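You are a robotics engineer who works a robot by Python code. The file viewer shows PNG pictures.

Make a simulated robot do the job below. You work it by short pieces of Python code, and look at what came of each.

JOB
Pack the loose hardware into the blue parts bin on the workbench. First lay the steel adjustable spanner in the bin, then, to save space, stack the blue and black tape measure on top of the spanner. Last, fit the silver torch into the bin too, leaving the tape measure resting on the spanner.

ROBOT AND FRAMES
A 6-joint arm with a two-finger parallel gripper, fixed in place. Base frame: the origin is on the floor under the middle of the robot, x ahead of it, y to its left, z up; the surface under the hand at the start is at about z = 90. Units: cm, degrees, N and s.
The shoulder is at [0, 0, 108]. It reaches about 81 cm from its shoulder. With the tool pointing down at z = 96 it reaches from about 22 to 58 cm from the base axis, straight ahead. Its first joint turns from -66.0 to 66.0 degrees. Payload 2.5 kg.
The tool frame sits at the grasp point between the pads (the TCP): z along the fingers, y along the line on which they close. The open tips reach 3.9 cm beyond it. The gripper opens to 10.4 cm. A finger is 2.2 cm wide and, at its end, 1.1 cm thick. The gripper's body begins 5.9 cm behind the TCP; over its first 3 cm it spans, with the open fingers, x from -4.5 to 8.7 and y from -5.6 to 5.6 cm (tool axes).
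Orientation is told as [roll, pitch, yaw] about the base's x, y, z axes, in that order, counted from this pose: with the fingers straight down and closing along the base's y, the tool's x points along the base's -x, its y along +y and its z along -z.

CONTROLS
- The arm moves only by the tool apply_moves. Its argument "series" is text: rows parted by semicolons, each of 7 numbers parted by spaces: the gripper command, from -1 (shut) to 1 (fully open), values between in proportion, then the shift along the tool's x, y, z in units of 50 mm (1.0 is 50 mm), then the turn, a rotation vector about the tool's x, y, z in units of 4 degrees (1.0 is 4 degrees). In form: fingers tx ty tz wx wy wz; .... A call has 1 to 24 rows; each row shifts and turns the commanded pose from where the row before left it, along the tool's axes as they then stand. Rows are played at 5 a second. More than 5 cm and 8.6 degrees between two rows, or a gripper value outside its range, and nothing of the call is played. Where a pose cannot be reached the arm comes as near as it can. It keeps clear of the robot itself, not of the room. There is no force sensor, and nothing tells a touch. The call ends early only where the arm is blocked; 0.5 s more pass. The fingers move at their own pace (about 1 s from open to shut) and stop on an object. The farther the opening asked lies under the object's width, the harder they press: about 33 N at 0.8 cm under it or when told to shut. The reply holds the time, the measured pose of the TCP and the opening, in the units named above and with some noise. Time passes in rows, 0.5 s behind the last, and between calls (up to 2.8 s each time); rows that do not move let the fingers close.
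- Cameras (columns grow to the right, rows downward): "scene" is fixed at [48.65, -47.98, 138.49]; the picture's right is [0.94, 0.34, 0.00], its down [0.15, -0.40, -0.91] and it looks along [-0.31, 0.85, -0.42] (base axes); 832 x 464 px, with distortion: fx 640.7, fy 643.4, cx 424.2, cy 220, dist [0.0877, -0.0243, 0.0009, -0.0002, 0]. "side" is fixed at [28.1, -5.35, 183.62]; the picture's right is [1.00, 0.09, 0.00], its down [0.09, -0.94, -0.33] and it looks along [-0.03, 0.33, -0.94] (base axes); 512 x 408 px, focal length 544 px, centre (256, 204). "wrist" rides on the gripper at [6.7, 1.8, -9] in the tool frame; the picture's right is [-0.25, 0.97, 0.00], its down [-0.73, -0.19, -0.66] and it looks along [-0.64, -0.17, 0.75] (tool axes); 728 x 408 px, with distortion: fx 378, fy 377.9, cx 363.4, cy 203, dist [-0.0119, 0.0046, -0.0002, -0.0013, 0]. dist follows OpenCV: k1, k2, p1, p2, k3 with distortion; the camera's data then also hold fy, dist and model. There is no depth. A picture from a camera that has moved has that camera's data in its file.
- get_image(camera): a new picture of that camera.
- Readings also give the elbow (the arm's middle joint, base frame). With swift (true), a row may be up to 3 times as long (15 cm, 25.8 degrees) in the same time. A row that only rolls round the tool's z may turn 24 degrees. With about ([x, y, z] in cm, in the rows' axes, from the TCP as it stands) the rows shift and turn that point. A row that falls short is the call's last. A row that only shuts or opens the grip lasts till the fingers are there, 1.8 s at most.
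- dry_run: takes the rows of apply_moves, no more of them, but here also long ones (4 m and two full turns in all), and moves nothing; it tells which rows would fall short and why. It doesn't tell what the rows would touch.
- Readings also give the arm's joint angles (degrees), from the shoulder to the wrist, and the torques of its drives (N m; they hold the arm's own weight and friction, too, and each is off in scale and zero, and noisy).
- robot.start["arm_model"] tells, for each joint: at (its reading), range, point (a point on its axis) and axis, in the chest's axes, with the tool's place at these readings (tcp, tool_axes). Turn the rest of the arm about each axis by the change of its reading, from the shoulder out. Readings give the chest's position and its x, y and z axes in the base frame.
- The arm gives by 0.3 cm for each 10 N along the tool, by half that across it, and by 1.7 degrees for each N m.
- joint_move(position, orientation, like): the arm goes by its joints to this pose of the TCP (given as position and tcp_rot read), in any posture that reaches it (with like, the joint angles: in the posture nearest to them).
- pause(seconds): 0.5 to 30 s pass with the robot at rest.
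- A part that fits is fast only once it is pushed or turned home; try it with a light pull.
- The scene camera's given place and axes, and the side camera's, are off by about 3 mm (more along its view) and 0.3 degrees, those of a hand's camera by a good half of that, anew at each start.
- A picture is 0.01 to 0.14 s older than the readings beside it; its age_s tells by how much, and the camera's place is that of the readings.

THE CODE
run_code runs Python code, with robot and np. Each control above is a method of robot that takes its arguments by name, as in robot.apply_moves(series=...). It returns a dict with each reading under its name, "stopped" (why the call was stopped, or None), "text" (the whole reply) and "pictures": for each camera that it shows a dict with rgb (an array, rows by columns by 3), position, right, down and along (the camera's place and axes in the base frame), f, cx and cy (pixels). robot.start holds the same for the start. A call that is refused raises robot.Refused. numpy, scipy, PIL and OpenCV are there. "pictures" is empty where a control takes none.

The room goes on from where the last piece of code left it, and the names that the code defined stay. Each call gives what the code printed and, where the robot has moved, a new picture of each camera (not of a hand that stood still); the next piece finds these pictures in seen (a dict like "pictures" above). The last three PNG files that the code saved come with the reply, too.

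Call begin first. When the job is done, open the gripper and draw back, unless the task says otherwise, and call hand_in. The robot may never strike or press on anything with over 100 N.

Request:
begin()

```text
The code runs in /workdir/runs/start0.
clock: 0.0
position: [21.64, 26.23, 116.98]
tcp_rot: [0.0, 0.1, 0.0]
grip_width: 10.41
joint angles: [-50.4, 7.5, 0.0, 93.7, -28.3, 94.2, 22.1]
joint torques: [-0.42, -6.69, -0.04, -4.52, 0.01, -0.02, -0.05]
elbow: [4.59, 5.08, 140.38]
chest position: [-0.07, -0.04, 107.99]
chest axes: [[1.0, 0.0, 0.0], [0.0, 1.0, 0.0], [0.0, 0.0, 1.0]]
at 0 s; pictures: scene, wrist, side
```

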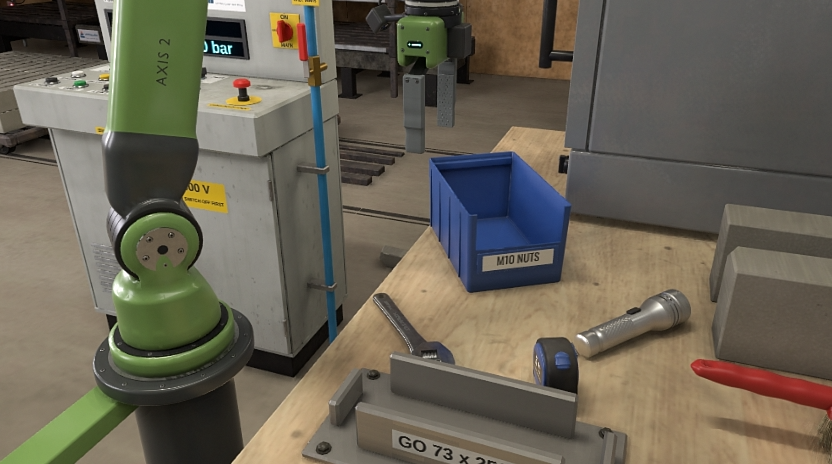

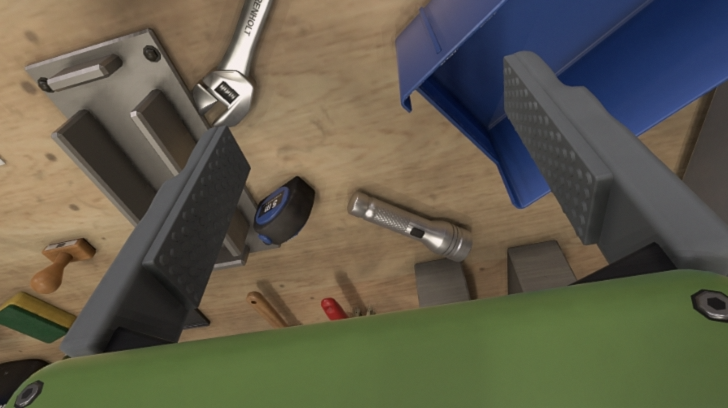

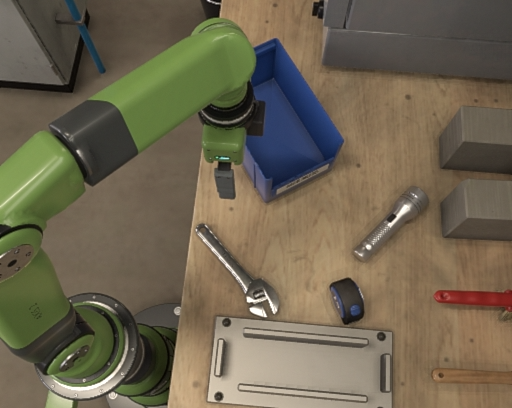

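```python
import numpy as np, cv2
from PIL import Image
s=robot.start
for k,v in s.items():
    if k!='pictures': print(k,':',v)
for c,p in s['pictures'].items():
    print(c,{k:(v if k!='rgb' else v.shape) for k,v in p.items()})
def save(p,name,box=None,sc=2):
    im=p['rgb'] if isinstance(p,dict) else p
    if box: im=im[box[1]:box[3],box[0]:box[2]]
    im=cv2.resize(np.ascontiguousarray(im),None,fx=sc,fy=sc,interpolation=cv2.INTER_CUBIC)
    Image.fromarray(im).save(name)
save(s['pictures']['scene'],'a.png',(340,120,740,464),3)
save(s['pictures']['side'],'b.png',(170,20,470,360),4)
save(s['pictures']['wrist'],'c.png',None,2)
```

```text
stopped : None
text : clock: 0.0
position: [21.64, 26.23, 116.98]
tcp_rot: [0.0, 0.1, 0.0]
grip_width: 10.41
joint angles: [-50.4, 7.5, 0.0, 93.7, -28.3, 94.2, 22.1]
joint torques: [-0.42, -6.69, -0.04, -4.52, 0.01, -0.02, -0.05]
elbow: [4.59, 5.08, 140.38]
chest position: [-0.07, -0.04, 107.99]
chest axes: [[1.0, 0.0, 0.0], [0.0, 1.0, 0.0], [0.0, 0.0, 1.0]]
clock : 0.0
position : [21.64, 26.23, 116.98]
tcp_rot : [0.0, 0.1, 0.0]
grip_width : 10.41
joint angles : [-50.4, 7.5, 0.0, 93.7, -28.3, 94.2, 22.1]
joint torques : [-0.42, -6.69, -0.04, -4.52, 0.01, -0.02, -0.05]
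elbow : [4.59, 5.08, 140.38]
chest position : [-0.07, -0.04, 107.99]
chest axes : [[1.0, 0.0, 0.0], [0.0, 1.0, 0.0], [0.0, 0.0, 1.0]]
arm_model : {'at': [-50.42, 7.49, 0.0, 93.7, -28.29, 94.25, 22.11], 'range': [[-64.0, 64.0], [-84.0, 118.0], [0.0, 0.0], [2.0, 147.0], [-164.0, 164.0], [-164.0, 164.0], [-172.0, 172.0]], 'point': [[0.0, 0.0, -11.5], [0.0, 0.0, 0.0], [0.82, 1.0, 9.82], [4.47, 5.41, 32.36], [10.21, 12.35, 33.37], [21.68, 26.23, 29.8], [21.68, 26.24, 23.4]], 'axis': [[0.0, 0.0, -1.0], [-0.7708, 0.6371, 0.0], [0.0, 0.0, 0.0], [-0.7708, 0.6371, 0.0], [0.625, 0.7561, -0.1942], [-0.3259, 0.8026, -0.4997], [0.0, 0.0006, -1.0]], 'slides': [False, False, False, False, False, False, False], 'tcp': [21.68, 26.25, 8.95], 'tool_axes': [[-1.0, 0.0, 0.0], [0.0, 1.0, 0.0006], [0.0, 0.0006, -1.0]]}
scene {'position': array([ 48.65, -47.98, 138.49]), 'right': array([0.9386, 0.3449, 0.    ]), 'down': array([ 0.1457, -0.3966, -0.9064]), 'along': array([-0.3126,  0.8507, -0.4225]), 'f': 640.7, 'cx': 424.2, 'cy': 220.0, 'fy': 643.4, 'dist': array([ 0.0877, -0.0243,  0.0009, -0.0002,  0.    ]), 'model': 'radial', 'age_s': 0.071, 'rgb': (464, 832, 3)}
wrist {'position': array([ 15.  ,  28.01, 125.85]), 'right': array([2.558e-01, 9.667e-01, 4.000e-04]), 'down': array([ 0.729 , -0.1932,  0.6568]), 'along': array([ 0.6351, -0.1677, -0.7541]), 'f': 378.0, 'cx': 363.4, 'cy': 203.0, 'fy': 377.9, 'dist': array([-0.0119,  0.0046, -0.0002, -0.0013,  0.    ]), 'model': 'radial', 'age_s': 0.017, 'rgb': (408, 728, 3)}
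side {'position': array([ 28.1 ,  -5.35, 183.62]), 'right': array([0.9958, 0.0913, 0.    ]), 'down': array([ 0.0861, -0.939 , -0.333 ]), 'along': array([-0.0304,  0.3316, -0.9429]), 'f': 543.7, 'cx': 256.0, 'cy': 204.0, 'age_s': 0.065, 'rgb': (408, 512, 3)}
at 0 s; pictures: a.png, b.png, c.png
```

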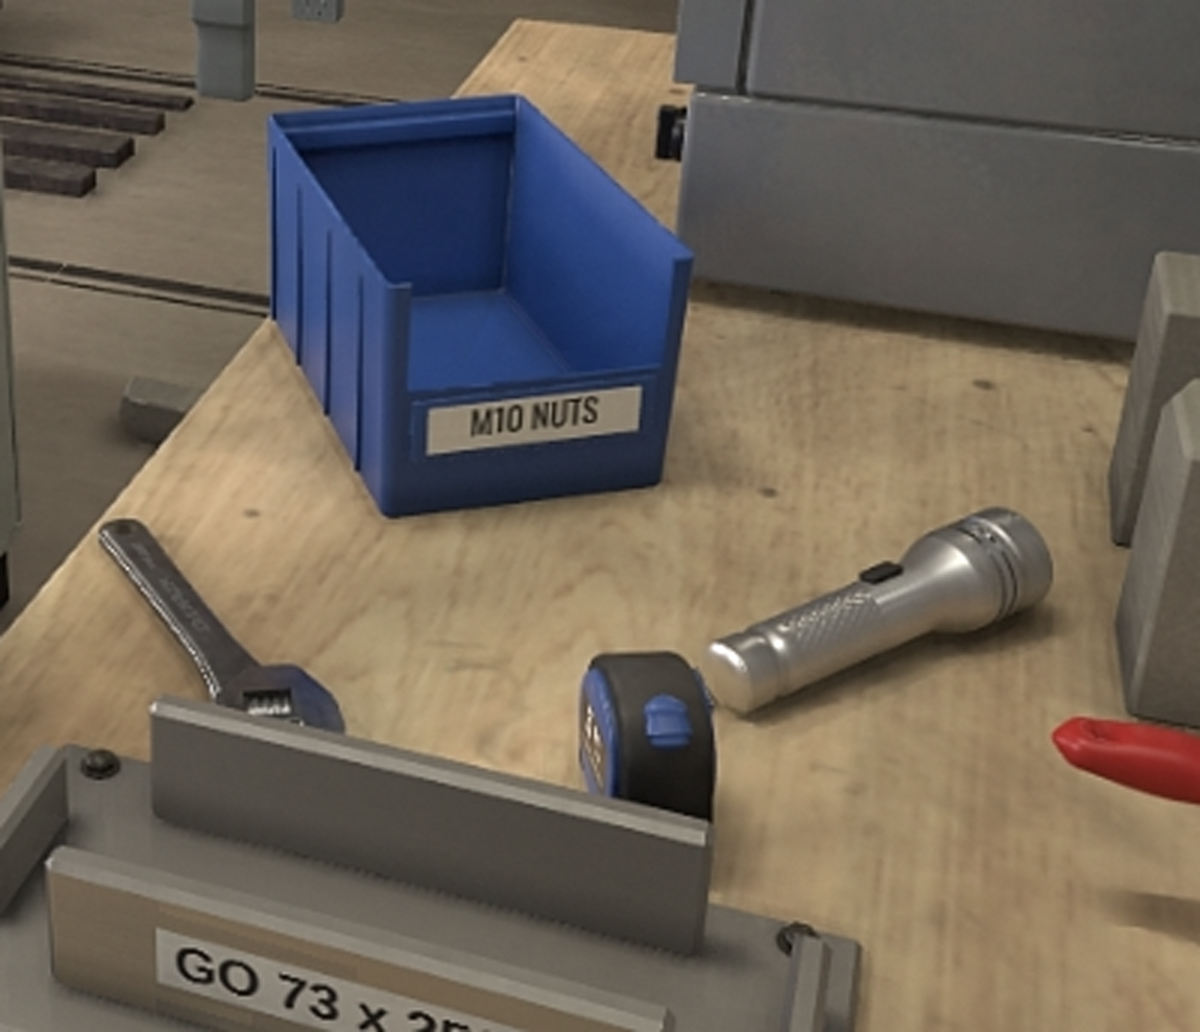

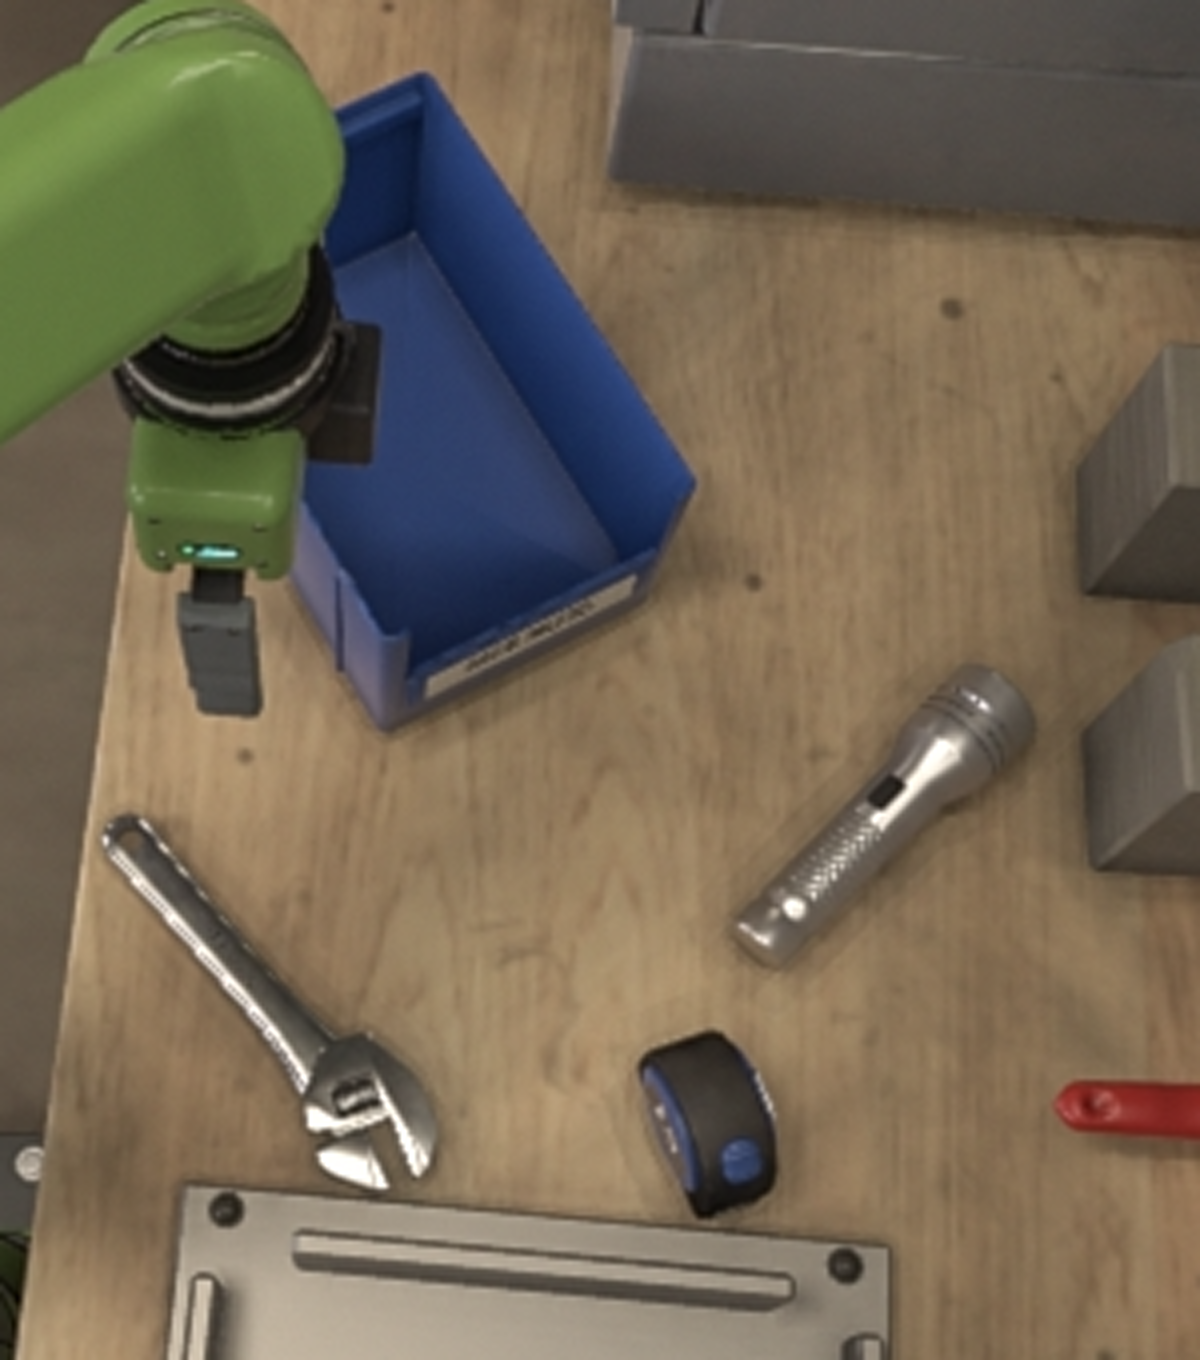

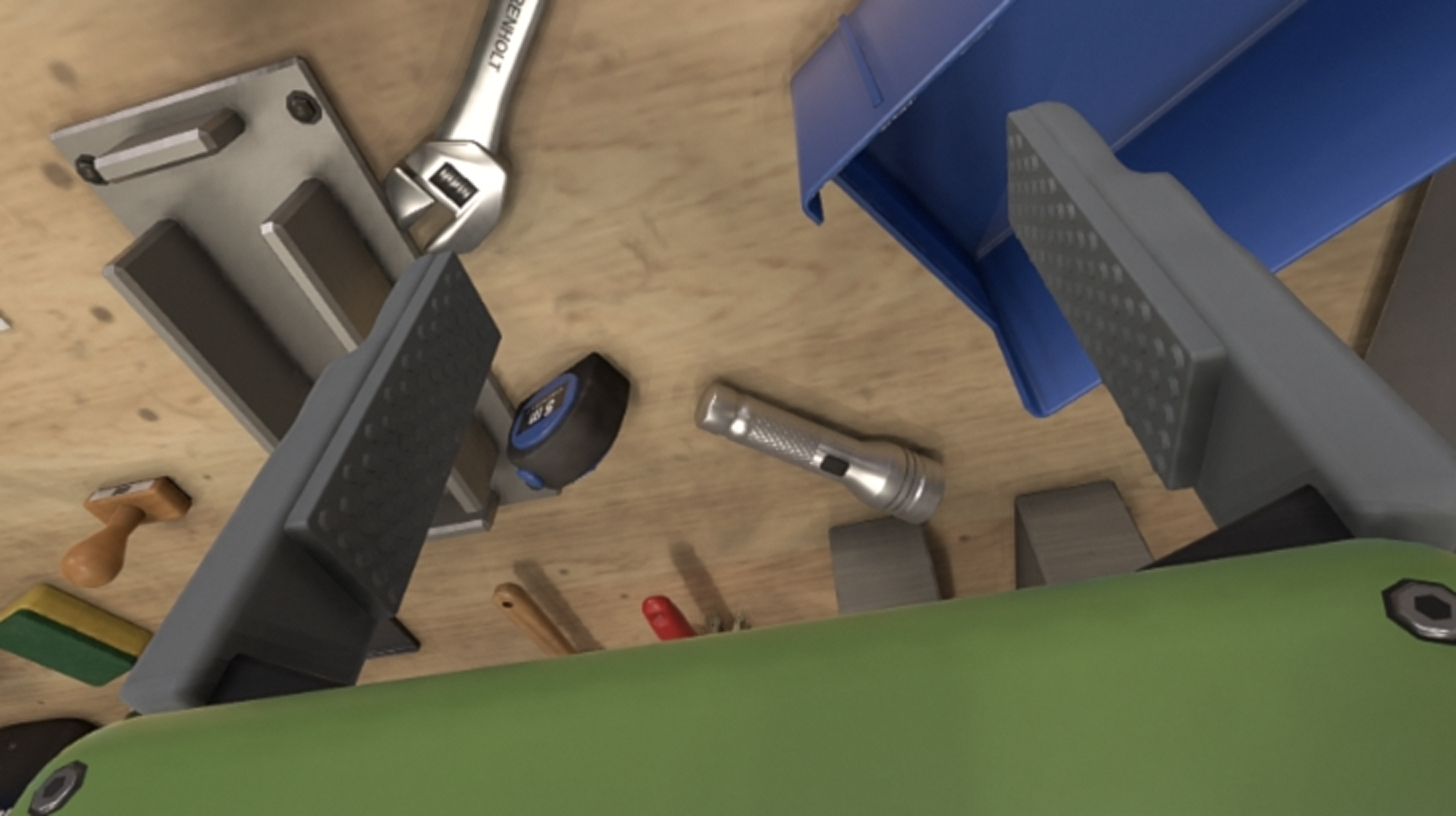

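```python
from scipy.spatial.transform import Rotation as Rot
def KD(p):
    K=np.array([[p['f'],0,p['cx']],[0,p.get('fy',p['f']),p['cy']],[0,0,1.]])
    D=np.array(p.get('dist',np.zeros(5)),float)
    return K,D
def RC(p): return np.array([p['right'],p['down'],p['along']],float)
def ray(p,uv):
    K,D=KD(p)
    n=cv2.undistortPoints(np.array([[uv]],float),K,D)[0,0]
    d=RC(p).T@np.array([n[0],n[1],1.]); return np.array(p['position'],float),d/np.linalg.norm(d)
def onz(p,uv,z):
    o,d=ray(p,uv); return o+d*(z-o[2])/d[2]
def proj(p,X):
    K,D=KD(p); X=np.atleast_2d(np.array(X,float))
    c=(X-np.array(p['position']))@RC(p).T
    uv,_=cv2.projectPoints(c,np.zeros(3),np.zeros(3),K,D); return uv[:,0,:]
def tri(*obs):
    A=np.zeros((3,3));b=np.zeros(3);rs=[]
    for p,uv in obs:
        o,d=ray(p,uv);M=np.eye(3)-np.outer(d,d);A+=M;b+=M@o;rs.append((o,M))
    X=np.linalg.solve(A,b)
    return X.round(2),[round(float(np.linalg.norm(M@(X-o))),2) for o,M in rs]
P0=s['pictures']; SC,SD,W0=P0['scene'],P0['side'],P0['wrist']
def a(u,v): return (340+(u+.5)/3-.5,120+(v+.5)/3-.5)
def b(u,v): return (170+(u+.5)/4-.5,20+(v+.5)/4-.5)
def c(u,v): return ((u+.5)/2-.5,(v+.5)/2-.5)
print('bin far right top',tri((SC,a(519,95)),(SD,b(427,73))))
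print('bin near right top',tri((SC,a(692,255)),(SD,b(696,482)),(W0,c(1040,416))))
print('bin near left top',tri((SC,a(390,286)),(SD,b(386,636)),(W0,c(806,212))))
print('bin near left bottom',tri((SC,a(390,516)),(SD,b(388,731)),(W0,c(793,80))))
print('bin near right bottom',tri((SC,a(660,483)),(SD,b(645,600))))
print('bin in far right floor',tri((SC,a(502,289)),(SD,b(413,233))))
print('bolt',tri((SC,a(100,763)),(SD,b(226,1208)),(W0,c(303,106))))
print('knot',tri((SC,a(768,492)),(SD,b(753,581))))
print('knot',tri((SC,a(252,513)),(SD,b(245,757))))
print('knot',tri((SC,a(984,385)),(SD,b(951,308))))
print('spanner worm',tri((SC,a(268,705)),(SD,b(353,1096)),(W0,c(453,184))))
print('spanner end',tri((SC,a(118,527)),(SD,b(121,827))))
print('tape button',tri((SC,a(667,718)),(SD,b(741,1160)),(W0,c(530,478))))
print('torch switch',tri((SC,a(881,572)),(SD,b(886,792)),(W0,c(833,464))))
print('far left top',onz(SC,a(270,117),102))
```

```text
bin far right top (array([ 26.6 ,  54.5 , 102.87]), [0.38, 0.38])
bin near right top (array([ 39.06,  35.59, 102.44]), [0.52, 0.2, 0.43])
bin near left top (array([ 27.  ,  27.65, 102.62]), [0.36, 0.29, 0.09])
bin near left bottom (array([27.09, 28.11, 90.28]), [0.52, 0.17, 0.37])
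bin near right bottom (array([38.71, 35.52, 90.53]), [0.39, 0.39])
bin in far right floor (array([26.41, 53.83, 91.09]), [0.42, 0.42])
bolt (array([22.11,  6.14, 90.88]), [0.35, 0.22, 0.2])
knot (array([43.71, 37.07, 90.21]), [0.36, 0.36])
knot (array([20.95, 26.21, 90.4 ]), [0.33, 0.33])
knot (array([53.05, 52.58, 90.16]), [0.45, 0.45])
spanner worm (array([27.1 , 11.2 , 91.33]), [0.4, 0.24, 0.17])
spanner end (array([15.77, 22.27, 90.82]), [0.28, 0.28])
tape button (array([42.75,  9.17, 96.15]), [0.46, 0.17, 0.31])
torch switch (array([49.09, 26.02, 93.35]), [0.57, 0.18, 0.44])
far left top [ 14.07771034  48.78916158 102.        ]
at 0 s; pictures: none, as the robot has not moved
```

```python
R0=np.diag([-1.,1,-1])
def RR(rpy): return Rot.from_euler('xyz',rpy,degrees=True).as_matrix()@R0
def rpy_of(R): return Rot.from_matrix(R@R0.T).as_euler('xyz',degrees=True)
ST={'p':np.array(s['position'],float),'R':RR([0,0,0]),'g':1.0,'last':s}
def mkrows(p0,Ra,p1,Rb,g,step=2.5,rstep=6.,ease=True):
    rv=Rot.from_matrix(Ra.T@Rb).as_rotvec()
    L=np.linalg.norm(p1-p0);A=np.degrees(np.linalg.norm(rv))
    n=max(1,int(np.ceil(max(L/step,A/rstep))))
    w=np.ones(n)
    if ease and n>=2: w=np.r_[.35,.7,np.ones(n-1),.7,.35]
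    ts=np.r_[0,np.cumsum(w)/w.sum()]
    rows=[]
    for t0,t1 in zip(ts[:-1],ts[1:]):
        Rk=Ra@Rot.from_rotvec(rv*t0).as_matrix()
        t=Rk.T@((p1-p0)*(t1-t0))/5; ww=np.degrees(rv*(t1-t0))/4
        rows.append([g,*t,*ww])
    return rows
def ser(rows): return '; '.join(' '.join('%.5f'%x for x in r) for r in rows)
def show(r):
    print('t',r['clock'],'pos',r['position'],'rot',r['tcp_rot'],'w',r['grip_width'],'stopped',r['stopped']);print('   q',r['joint angles'],'tq',r['joint torques'])
def goto(p=None,R=None,g=None,step=2.5,rstep=6.,ease=True,quiet=False):
    p=ST['p'].copy() if p is None else np.array(p,float)
    if R is None: R=ST['R']
    R=np.array(R,float)
    if R.shape==(3,): R=RR(R)
    if g is None: g=ST['g']
    rows=mkrows(ST['p'],ST['R'],p,R,g,step,rstep,ease)
    for i in range(0,len(rows),24):
        r=robot.apply_moves(series=ser(rows[i:i+24])); ST['last']=r
        if r['stopped']:
            print(r['text']); ST.update(p=np.array(r['position'],float),R=RR(r['tcp_rot']),g=g); raise RuntimeError('stopped')
    ST.update(p=p,R=R,g=g)
    if not quiet: show(r); print('   err',(np.array(r['position'])-p).round(2),np.degrees(Rot.from_matrix(RR(r['tcp_rot'])@R.T).as_rotvec()).round(2))
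    return r
def dry(*wps):
    p0,Ra=ST['p'],ST['R'];rows=[]
    for p,R in wps:
        R=np.array(R,float)
        if R.shape==(3,): R=RR(R)
        p=np.array(p,float)
        rows+=mkrows(p0,Ra,p,R,ST['g'],400,720,False);p0,Ra=p,R
    r=robot.dry_run(series=ser(rows)); print(r['text']); return r
def grip(g,n=1):
    r=robot.apply_moves(series=ser([[g,0,0,0,0,0,0]]*n)); ST['g']=g; ST['last']=r; show(r); return r
def pic(cam='wrist'): return robot.get_image(camera=cam)['pictures'][cam]
dry(([21,18,112],[0,0,-47]),([24,14.5,94.2],[0,0,-47]),([24,14.5,118],[0,0,-47]),([27,40,118],[0,0,-57]),([27,40,94.5],[0,0,-57]))
```

```text
every row is in reach
at 0 s; pictures: scene, wrist, side
```

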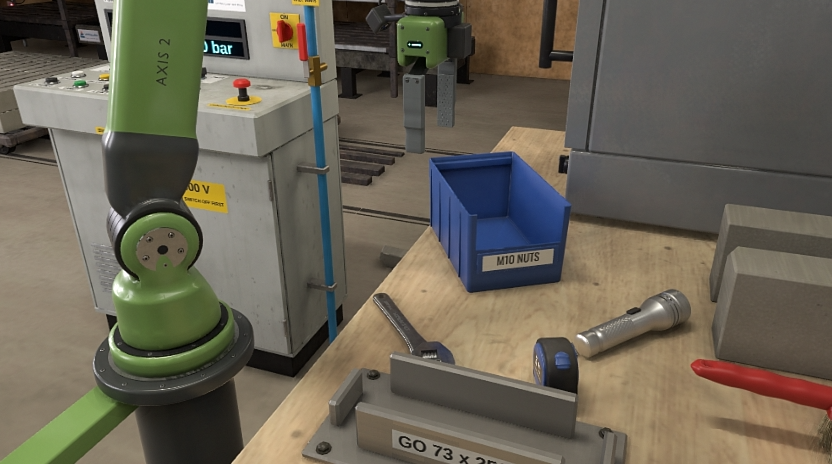

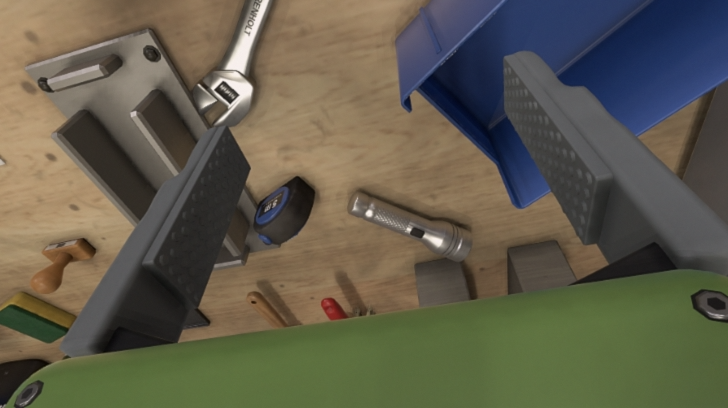

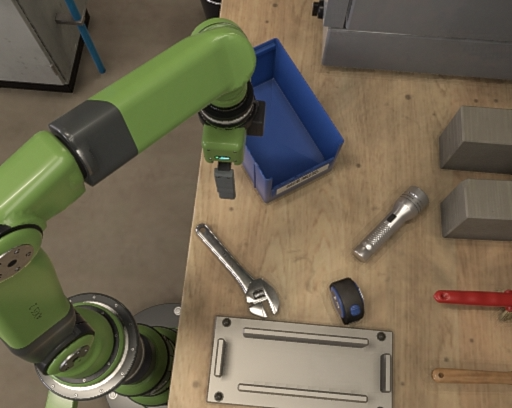

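```python
def RT(yaw,tilt=0,roll=0): return RR([0,0,yaw])@Rot.from_euler('y',tilt,degrees=True).as_matrix()@Rot.from_euler('x',roll,degrees=True).as_matrix()
dry(([26,40,120],RT(-57,35)))
r=goto([26,40,120],RT(-57,35))
V1=r['pictures']
save(V1['wrist'],'a.png',None,2)
save(V1['scene'],'b.png',(300,0,700,300),3)
```

```text
every row is in reach
t 3.5 pos [26.13, 39.96, 119.94] rot [0.1, 35.1, -57.1] w 10.41 stopped None
   q [-42.6, 26.4, 0.0, 67.9, 5.6, 96.9, 66.0] tq [-0.54, -10.35, 0.11, -4.51, 0.76, 0.17, -0.06]
   err [ 0.13 -0.04 -0.06] [ 0.13 -0.01 -0.16]
Traceback (most recent call last):
  File "code4", line 6, in <module>
    save(V1['wrist'],'a.png',None,2)
         ~~^^^^^^^^^
KeyError: 'wrist'
at 4 s; pictures: scene, wrist, side
```

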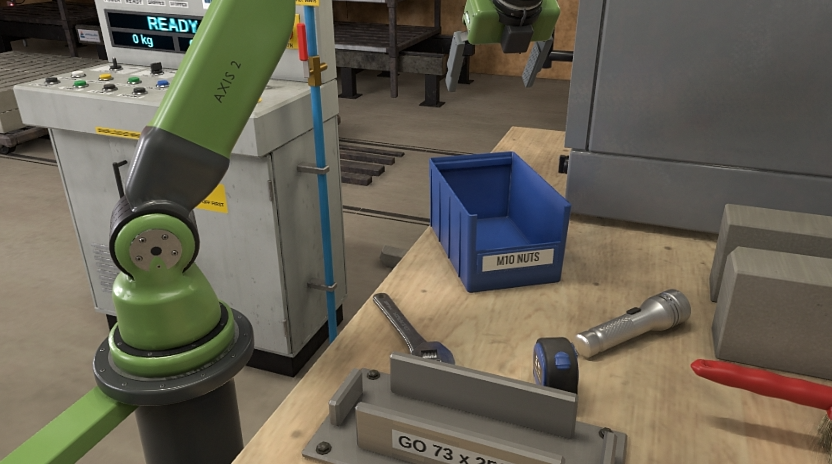

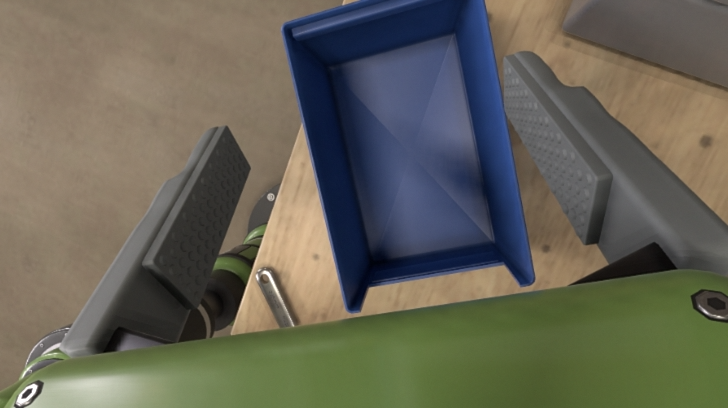

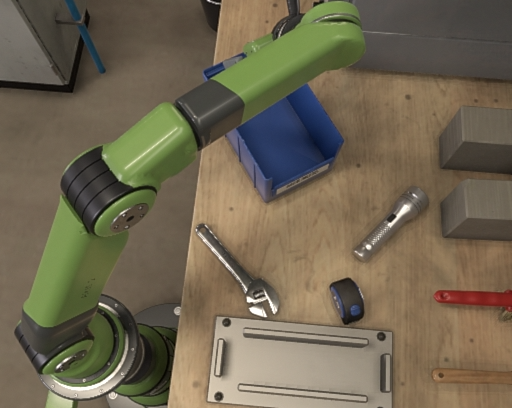

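```python
V1=dict(seen)
print({k:v for k,v in V1['wrist'].items() if k!='rgb'})
def gam(im,g=0.6): return (255*(im/255.)**g).astype(np.uint8)
save(gam(V1['wrist']['rgb']),'a.png',(260,0,560,330),4)
```

```text
{'position': array([ 27.26,  41.3 , 131.13]), 'right': array([ 0.925 ,  0.3516, -0.1444]), 'down': array([ 0.3689, -0.9219,  0.1183]), 'along': array([-0.0915, -0.1626, -0.9824]), 'f': 378.0, 'cx': 363.4, 'cy': 203.0, 'fy': 377.9, 'dist': array([-0.0119,  0.0046, -0.0002, -0.0013,  0.    ]), 'model': 'radial', 'age_s': 0.018}
at 4 s; pictures: a.png
```

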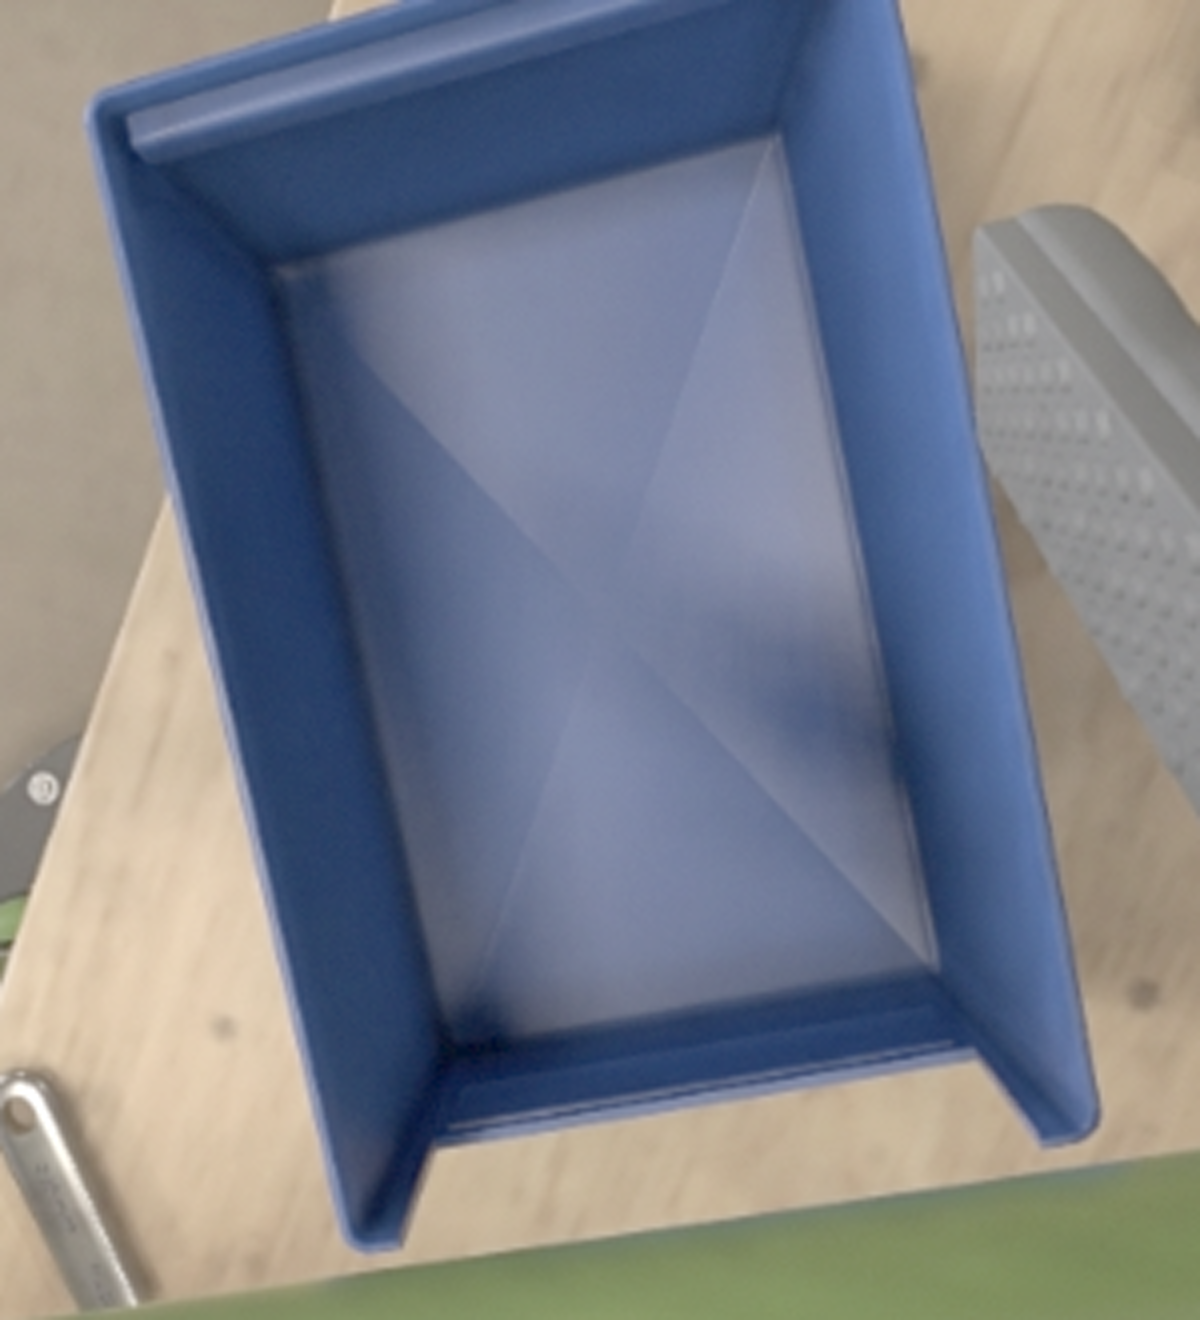

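```python
def cr(box,sc): return lambda u,v:(box[0]+(u+.5)/sc-.5,box[1]+(v+.5)/sc-.5)
f1=cr((260,0),4); W1=V1['wrist']
for n,uv in dict(fl=(272,266),fr=(779,133),nr=(940,968),nl=(446,1048)).items(): print(n,onz(W1,f1(*uv),90.4).round(2))
for n,uv in dict(fl=(84,100),nr=(1105,1135),nl=(345,1254),nl_in=(402,1246),nr_in=(1043,1147),ledge=(150,162)).items(): print(n,onz(W1,f1(*uv),102.4).round(2))
for n,uv in dict(knot1=(223,1025),knot2=(1143,993)).items(): print(n,onz(W1,f1(*uv),90).round(2))
print(tri((W1,f1(223,1025)),(SC,a(252,513))),tri((W1,f1(1143,993)),(SC,a(768,492))))
print('nr_in',tri((W1,f1(1043,1147)),(SC,a(674,262))),'nl_in',tri((W1,f1(402,1246)),(SC,a(410,284)),(W0,c(820,223))))
print('front wall top',tri((W1,f1(975,1058)),(SC,a(660,367))),tri((W1,f1(437,1147)),(SC,a(410,391))))
print('fl top',tri((W1,f1(88,102)),(SC,a(270,117))))
r=goto([30,34,114],RT(-57,45))
```

```text
fl [14.67 46.87 90.4 ]
fr [25.95 54.19 90.4 ]
nr [37.97 35.93 90.4 ]
nl [26.62 28.73 90.4 ]
fl [ 13.89  46.9  102.4 ]
nr [ 38.81  35.73 102.4 ]
nl [ 26.44  27.63 102.4 ]
nl_in [ 27.45  28.27 102.4 ]
nr_in [ 37.89  35.08 102.4 ]
ledge [ 15.49  46.25 102.4 ]
knot1 [20.43 26.7  90.  ]
knot2 [43.1  37.24 90.  ]
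(array([20.76, 26.84, 90.13]), [0.31, 0.31]) (array([43.6 , 37.33, 89.97]), [0.47, 0.47])
nr_in (array([ 38.35,  35.14, 102.34]), [0.43, 0.43]) nl_in (array([ 27.7 ,  28.21, 102.5 ]), [0.27, 0.44, 0.3])
front wall top (array([38.19, 35.26, 96.87]), [0.41, 0.41]) (array([27.79, 28.59, 97.11]), [0.42, 0.42])
fl top (array([ 14.49,  46.84, 102.83]), [0.29, 0.29])
t 5.5 pos [30.07, 34.0, 113.99] rot [0.3, 45.1, -56.9] w 10.41 stopped None
   q [-29.6, 27.4, 0.0, 84.2, 19.2, 92.2, 44.6] tq [-0.12, -10.05, 0.0, -4.26, 0.73, 0.5, -0.06]
   err [ 0.07  0.   -0.01] [ 0.2  -0.12 -0.11]
at 6 s; pictures: scene, wrist, side
```

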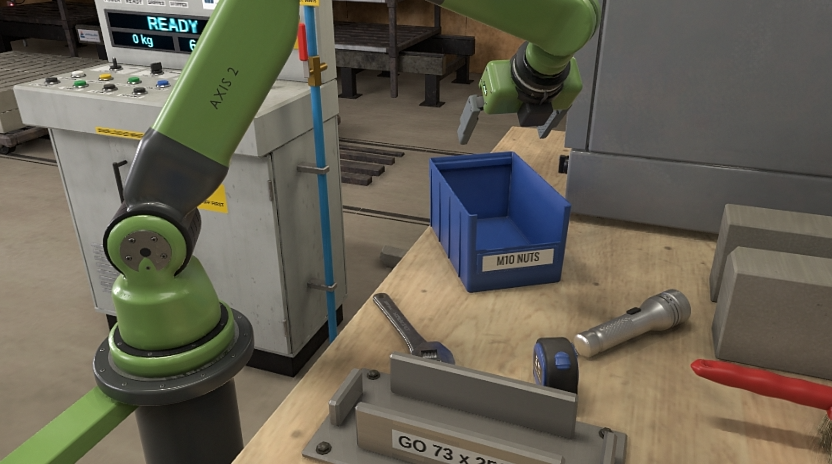

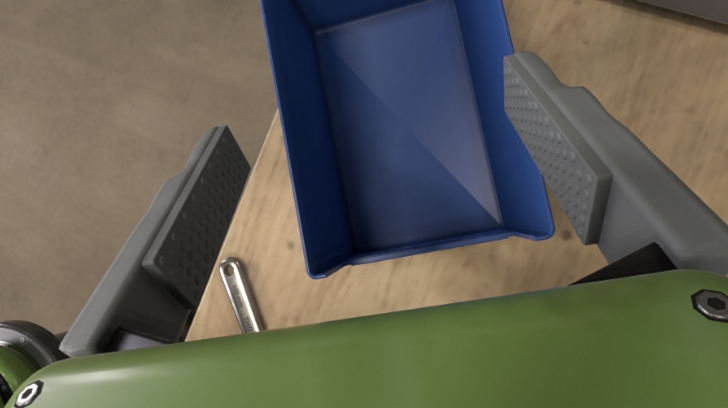

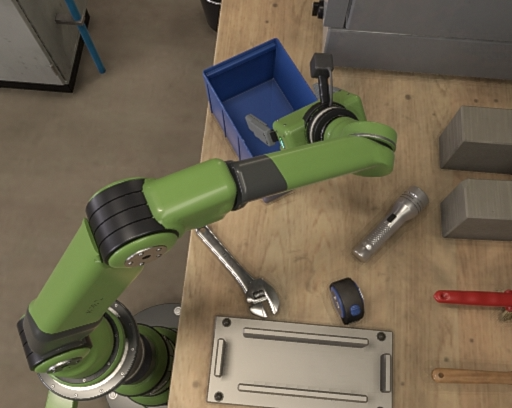

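```python
V2=dict(seen)
dry(([25,14,110],RT(-47,35)),([25,14,104],RT(-47,35)))
r=goto([25,15,114],RT(-47,35))
r=goto([24.5,14,104],RT(-47,35))
V3={'wrist':pic()}
save(gam(V3['wrist']['rgb'],.8),'a.png',(220,0,560,330),4)
```

```text
every row is in reach
t 8.1 pos [25.11, 15.08, 114.13] rot [-0.2, 35.4, -47.2] w 10.41 stopped None
   q [-10.6, 9.8, 0.0, 105.2, -3.6, 104.5, 17.4] tq [-0.8, -6.51, 0.11, -4.27, 0.47, 0.64, -0.02]
   err [0.11 0.08 0.13] [ 0.18  0.39 -0.08]
t 10.1 pos [24.6, 14.06, 103.79] rot [-0.3, 35.4, -47.2] w 10.41 stopped None
   q [-9.2, 17.8, 0.0, 118.7, 8.0, 80.9, 15.1] tq [-0.3, -7.56, 0.09, -2.78, 0.32, 0.6, -0.05]
   err [ 0.1   0.06 -0.21] [ 0.13  0.45 -0.03]
at 10 s; pictures: scene, wrist, side, a.png
```

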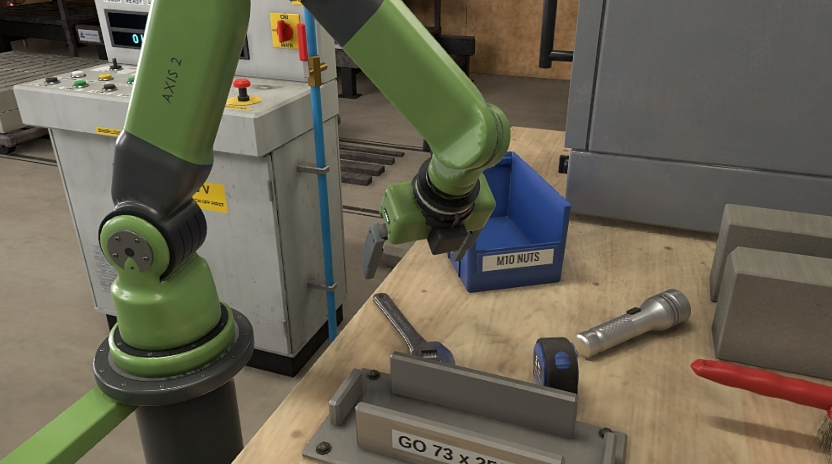

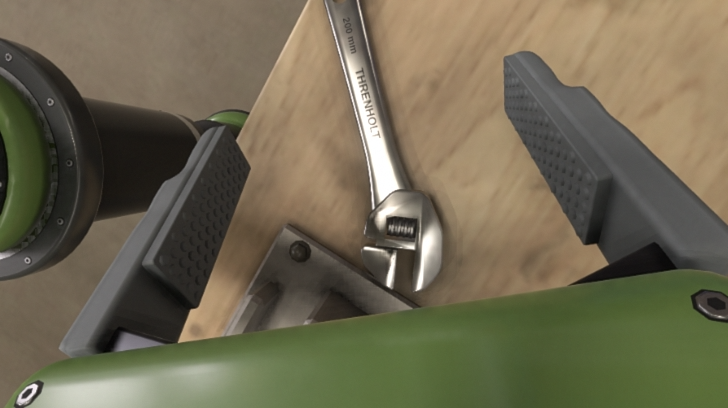

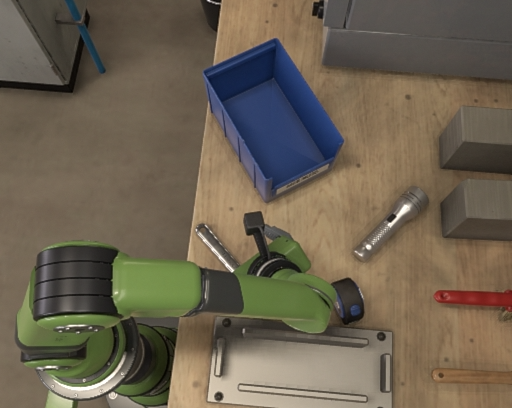

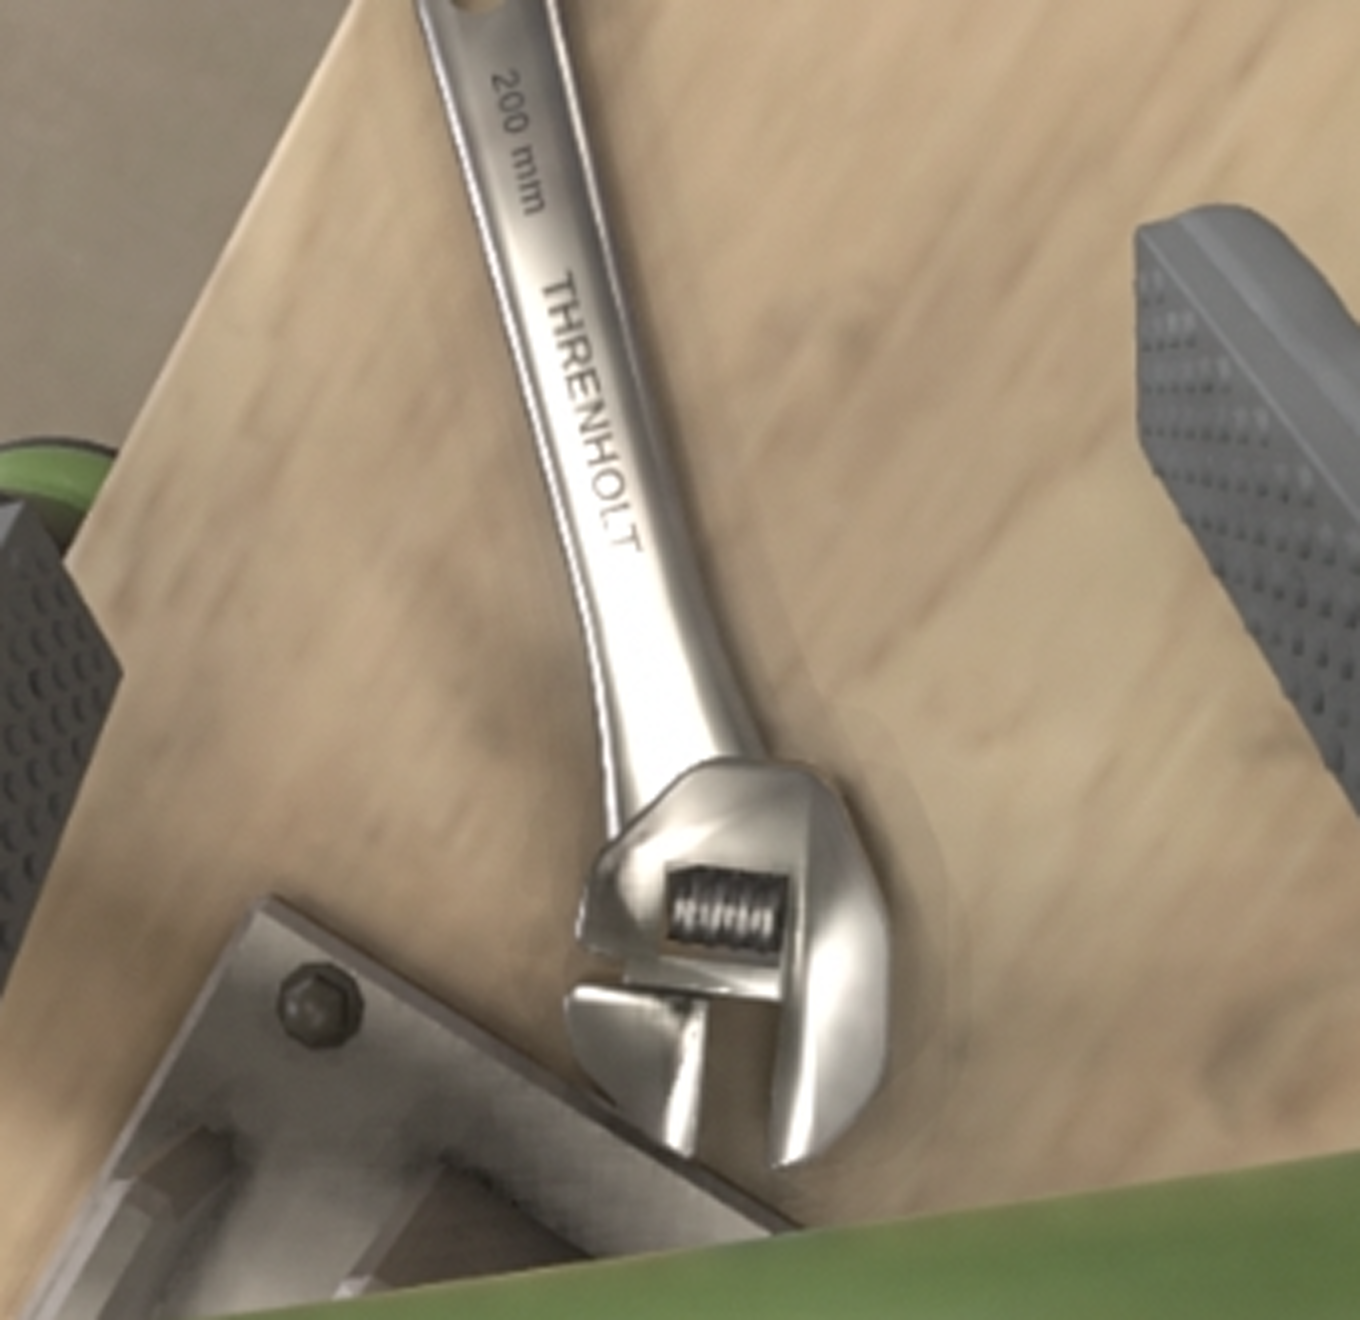

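```python
def ortho(p,cen,ang,z,hu,hv,ppc=40,g=0.8,grid=1.0):
    # u along direction ang (to the right), v 90deg ccw (up)
    eu=np.array([np.cos(np.radians(ang)),np.sin(np.radians(ang)),0]);ev=np.array([-eu[1],eu[0],0])
    W,H=int(2*hu*ppc),int(2*hv*ppc)
    U,Vv=np.meshgrid((np.arange(W)+.5)/ppc-hu,hv-(np.arange(H)+.5)/ppc)
    X=np.array([cen[0],cen[1],z])+U[...,None]*eu+Vv[...,None]*ev
    cc=(X-np.array(p['position']))@RC(p).T
    K,D=KD(p);x=cc[...,0]/cc[...,2];y=cc[...,1]/cc[...,2];r2=x*x+y*y
    k=1+D[0]*r2+D[1]*r2*r2+D[4]*r2**3
    xd=x*k+2*D[2]*x*y+D[3]*(r2+2*x*x);yd=y*k+D[2]*(r2+2*y*y)+2*D[3]*x*y
    mx=(K[0,0]*xd+K[0,2]).astype(np.float32);my=(K[1,1]*yd+K[1,2]).astype(np.float32)
    mx[cc[...,2]<=0]=-10
    im=cv2.remap(np.ascontiguousarray(p['rgb']),mx,my,cv2.INTER_CUBIC)
    im=gam(im,g)
    if grid:
        ov=im.copy()
        for u in np.arange(-np.floor(hu/grid),np.floor(hu/grid)+1)*grid:
            xx=int((u+hu)*ppc);cv2.line(ov,(xx,0),(xx,H),(255,0,0) if u==0 else (0,255,255),1)
        for v in np.arange(-np.floor(hv/grid),np.floor(hv/grid)+1)*grid:
            yy=int((hv-v)*ppc);cv2.line(ov,(0,yy),(W,yy),(255,0,0) if v==0 else (0,255,255),1)
        im=cv2.addWeighted(ov,.35,im,.65,0)
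        for u in np.arange(-np.floor(hu/grid),np.floor(hu/grid)+1)*grid: cv2.putText(im,'%g'%u,(int((u+hu)*ppc)+2,12),0,.4,(255,255,0),1)
        for v in np.arange(-np.floor(hv/grid),np.floor(hv/grid)+1)*grid: cv2.putText(im,'%g'%v,(2,int((hv-v)*ppc)-2),0,.4,(255,255,0),1)
    return im
def out(name,*ims,axis=0): Image.fromarray(np.concatenate(ims,axis)).save(name)
SD2=seen['side']
r=goto([22,16.5,107],RT(-47,35))
V4={'wrist':pic()}
out('a.png',*[ortho(p,(22.3,15.3),-47,90.8,12,3.6,50) for p in (V3['wrist'],V4['wrist'],SD,W0)])
```

```text
t 11.4 pos [21.9, 16.69, 107.05] rot [-0.2, 35.3, -47.2] w 10.41 stopped None
   q [-14.5, 11.2, 0.0, 120.1, 8.2, 83.9, 20.4] tq [-0.53, -6.28, 0.0, -3.65, 0.43, 0.61, -0.03]
   err [-0.1   0.19  0.05] [ 0.11  0.32 -0.08]
at 11 s; pictures: scene, wrist, side, a.png
```

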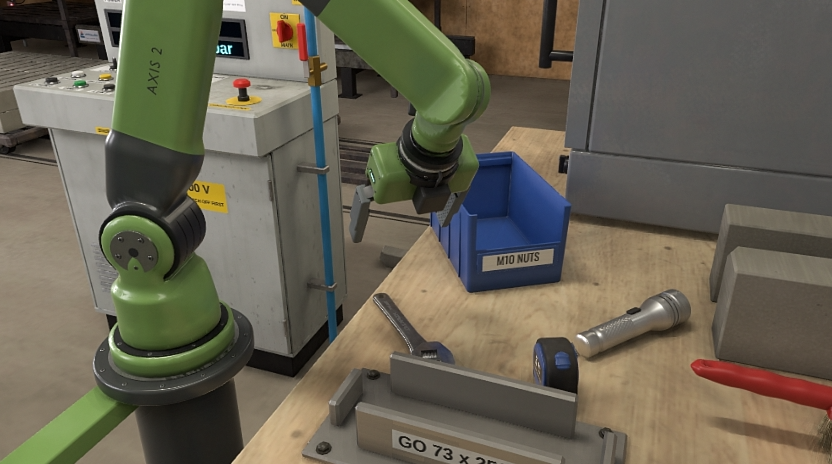

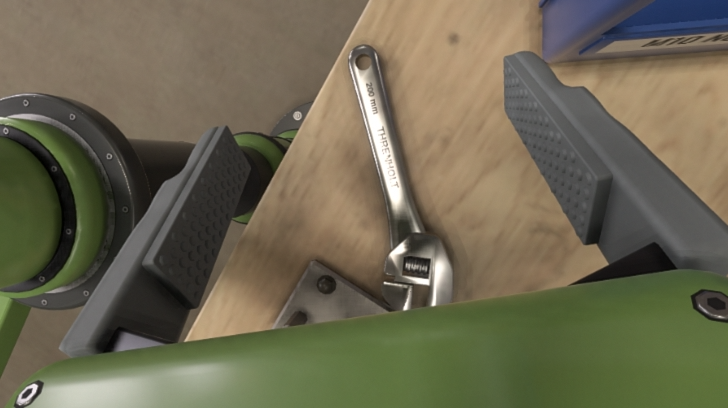

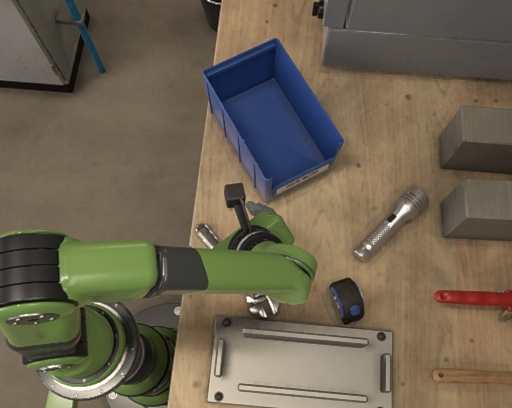

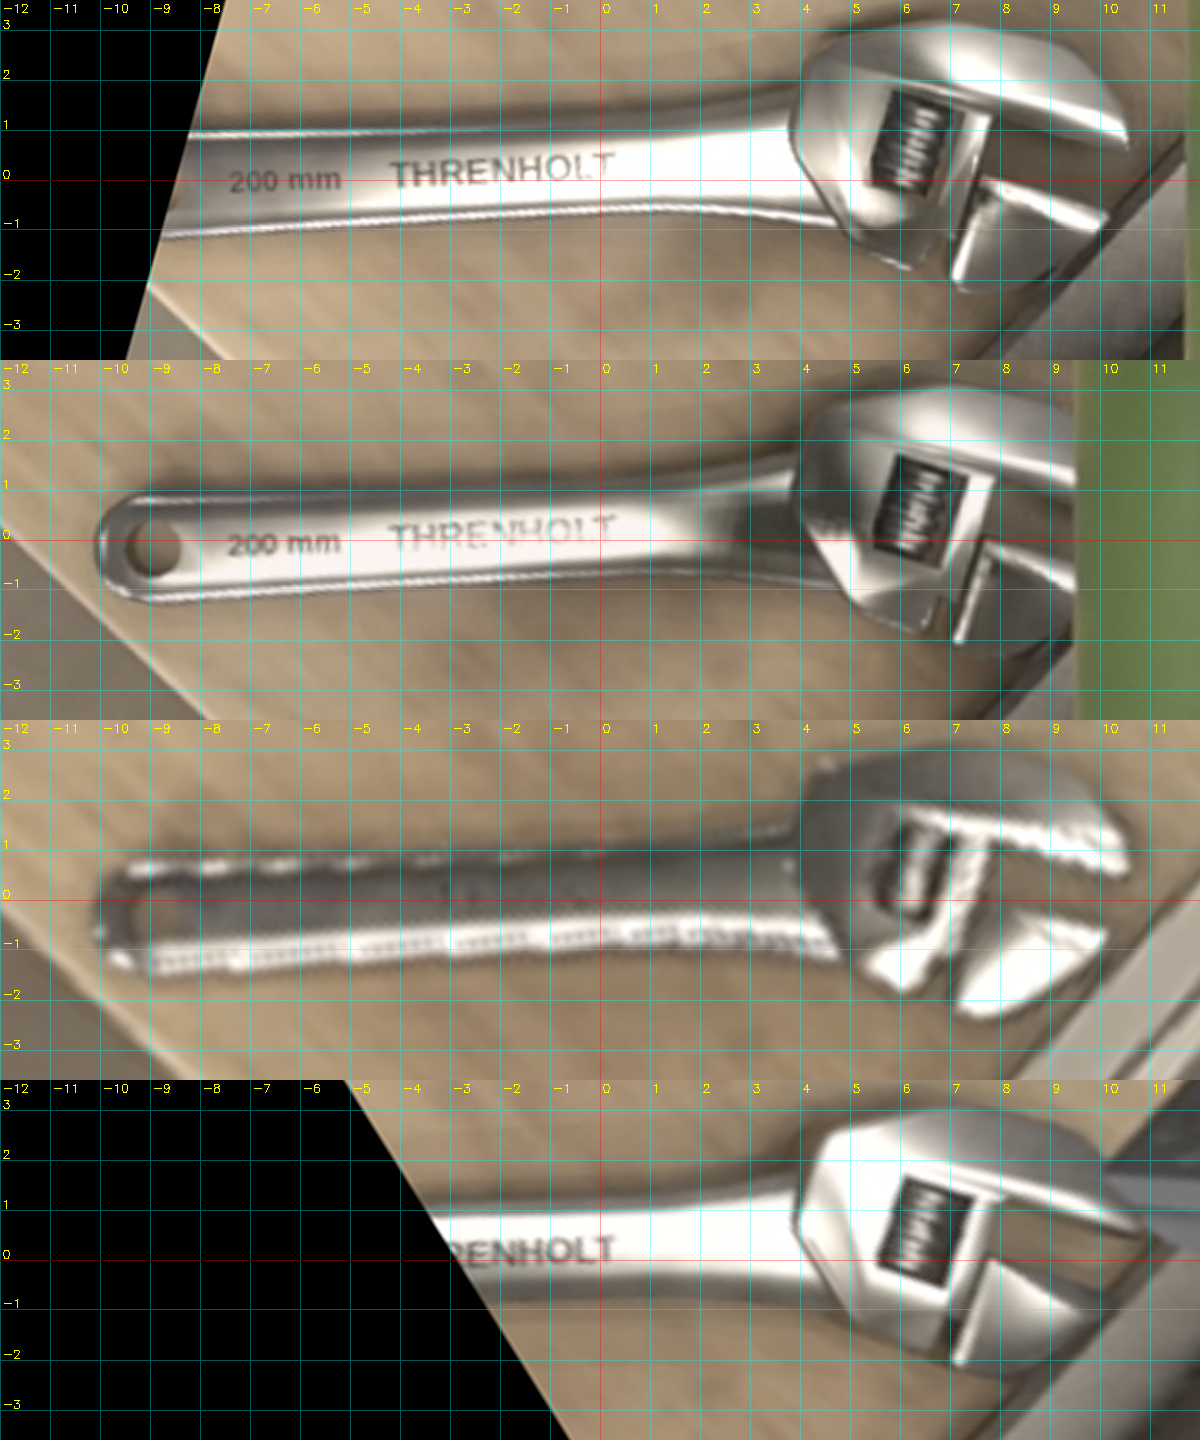

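```python
r=goto([26,15,112],RT(-47,35),quiet=True)
dry(([41,10.5,110],RT(-66,35)))
r=goto([41,10.5,108],RT(-66,35))
V5={'wrist':pic()}
save(gam(V5['wrist']['rgb'],.6),'a.png',(260,60,520,320),4)
```

```text
every row is in reach
t 15.5 pos [41.02, 10.39, 107.93] rot [0.2, 35.0, -66.0] w 10.41 stopped None
   q [0.7, 33.1, 0.0, 82.3, 1.7, 98.6, 25.8] tq [-0.52, -10.94, 0.0, -3.79, 0.7, 0.45, -0.04]
   err [ 0.02 -0.11 -0.07] [ 0.07 -0.15 -0.11]
at 16 s; pictures: scene, wrist, side, a.png
```

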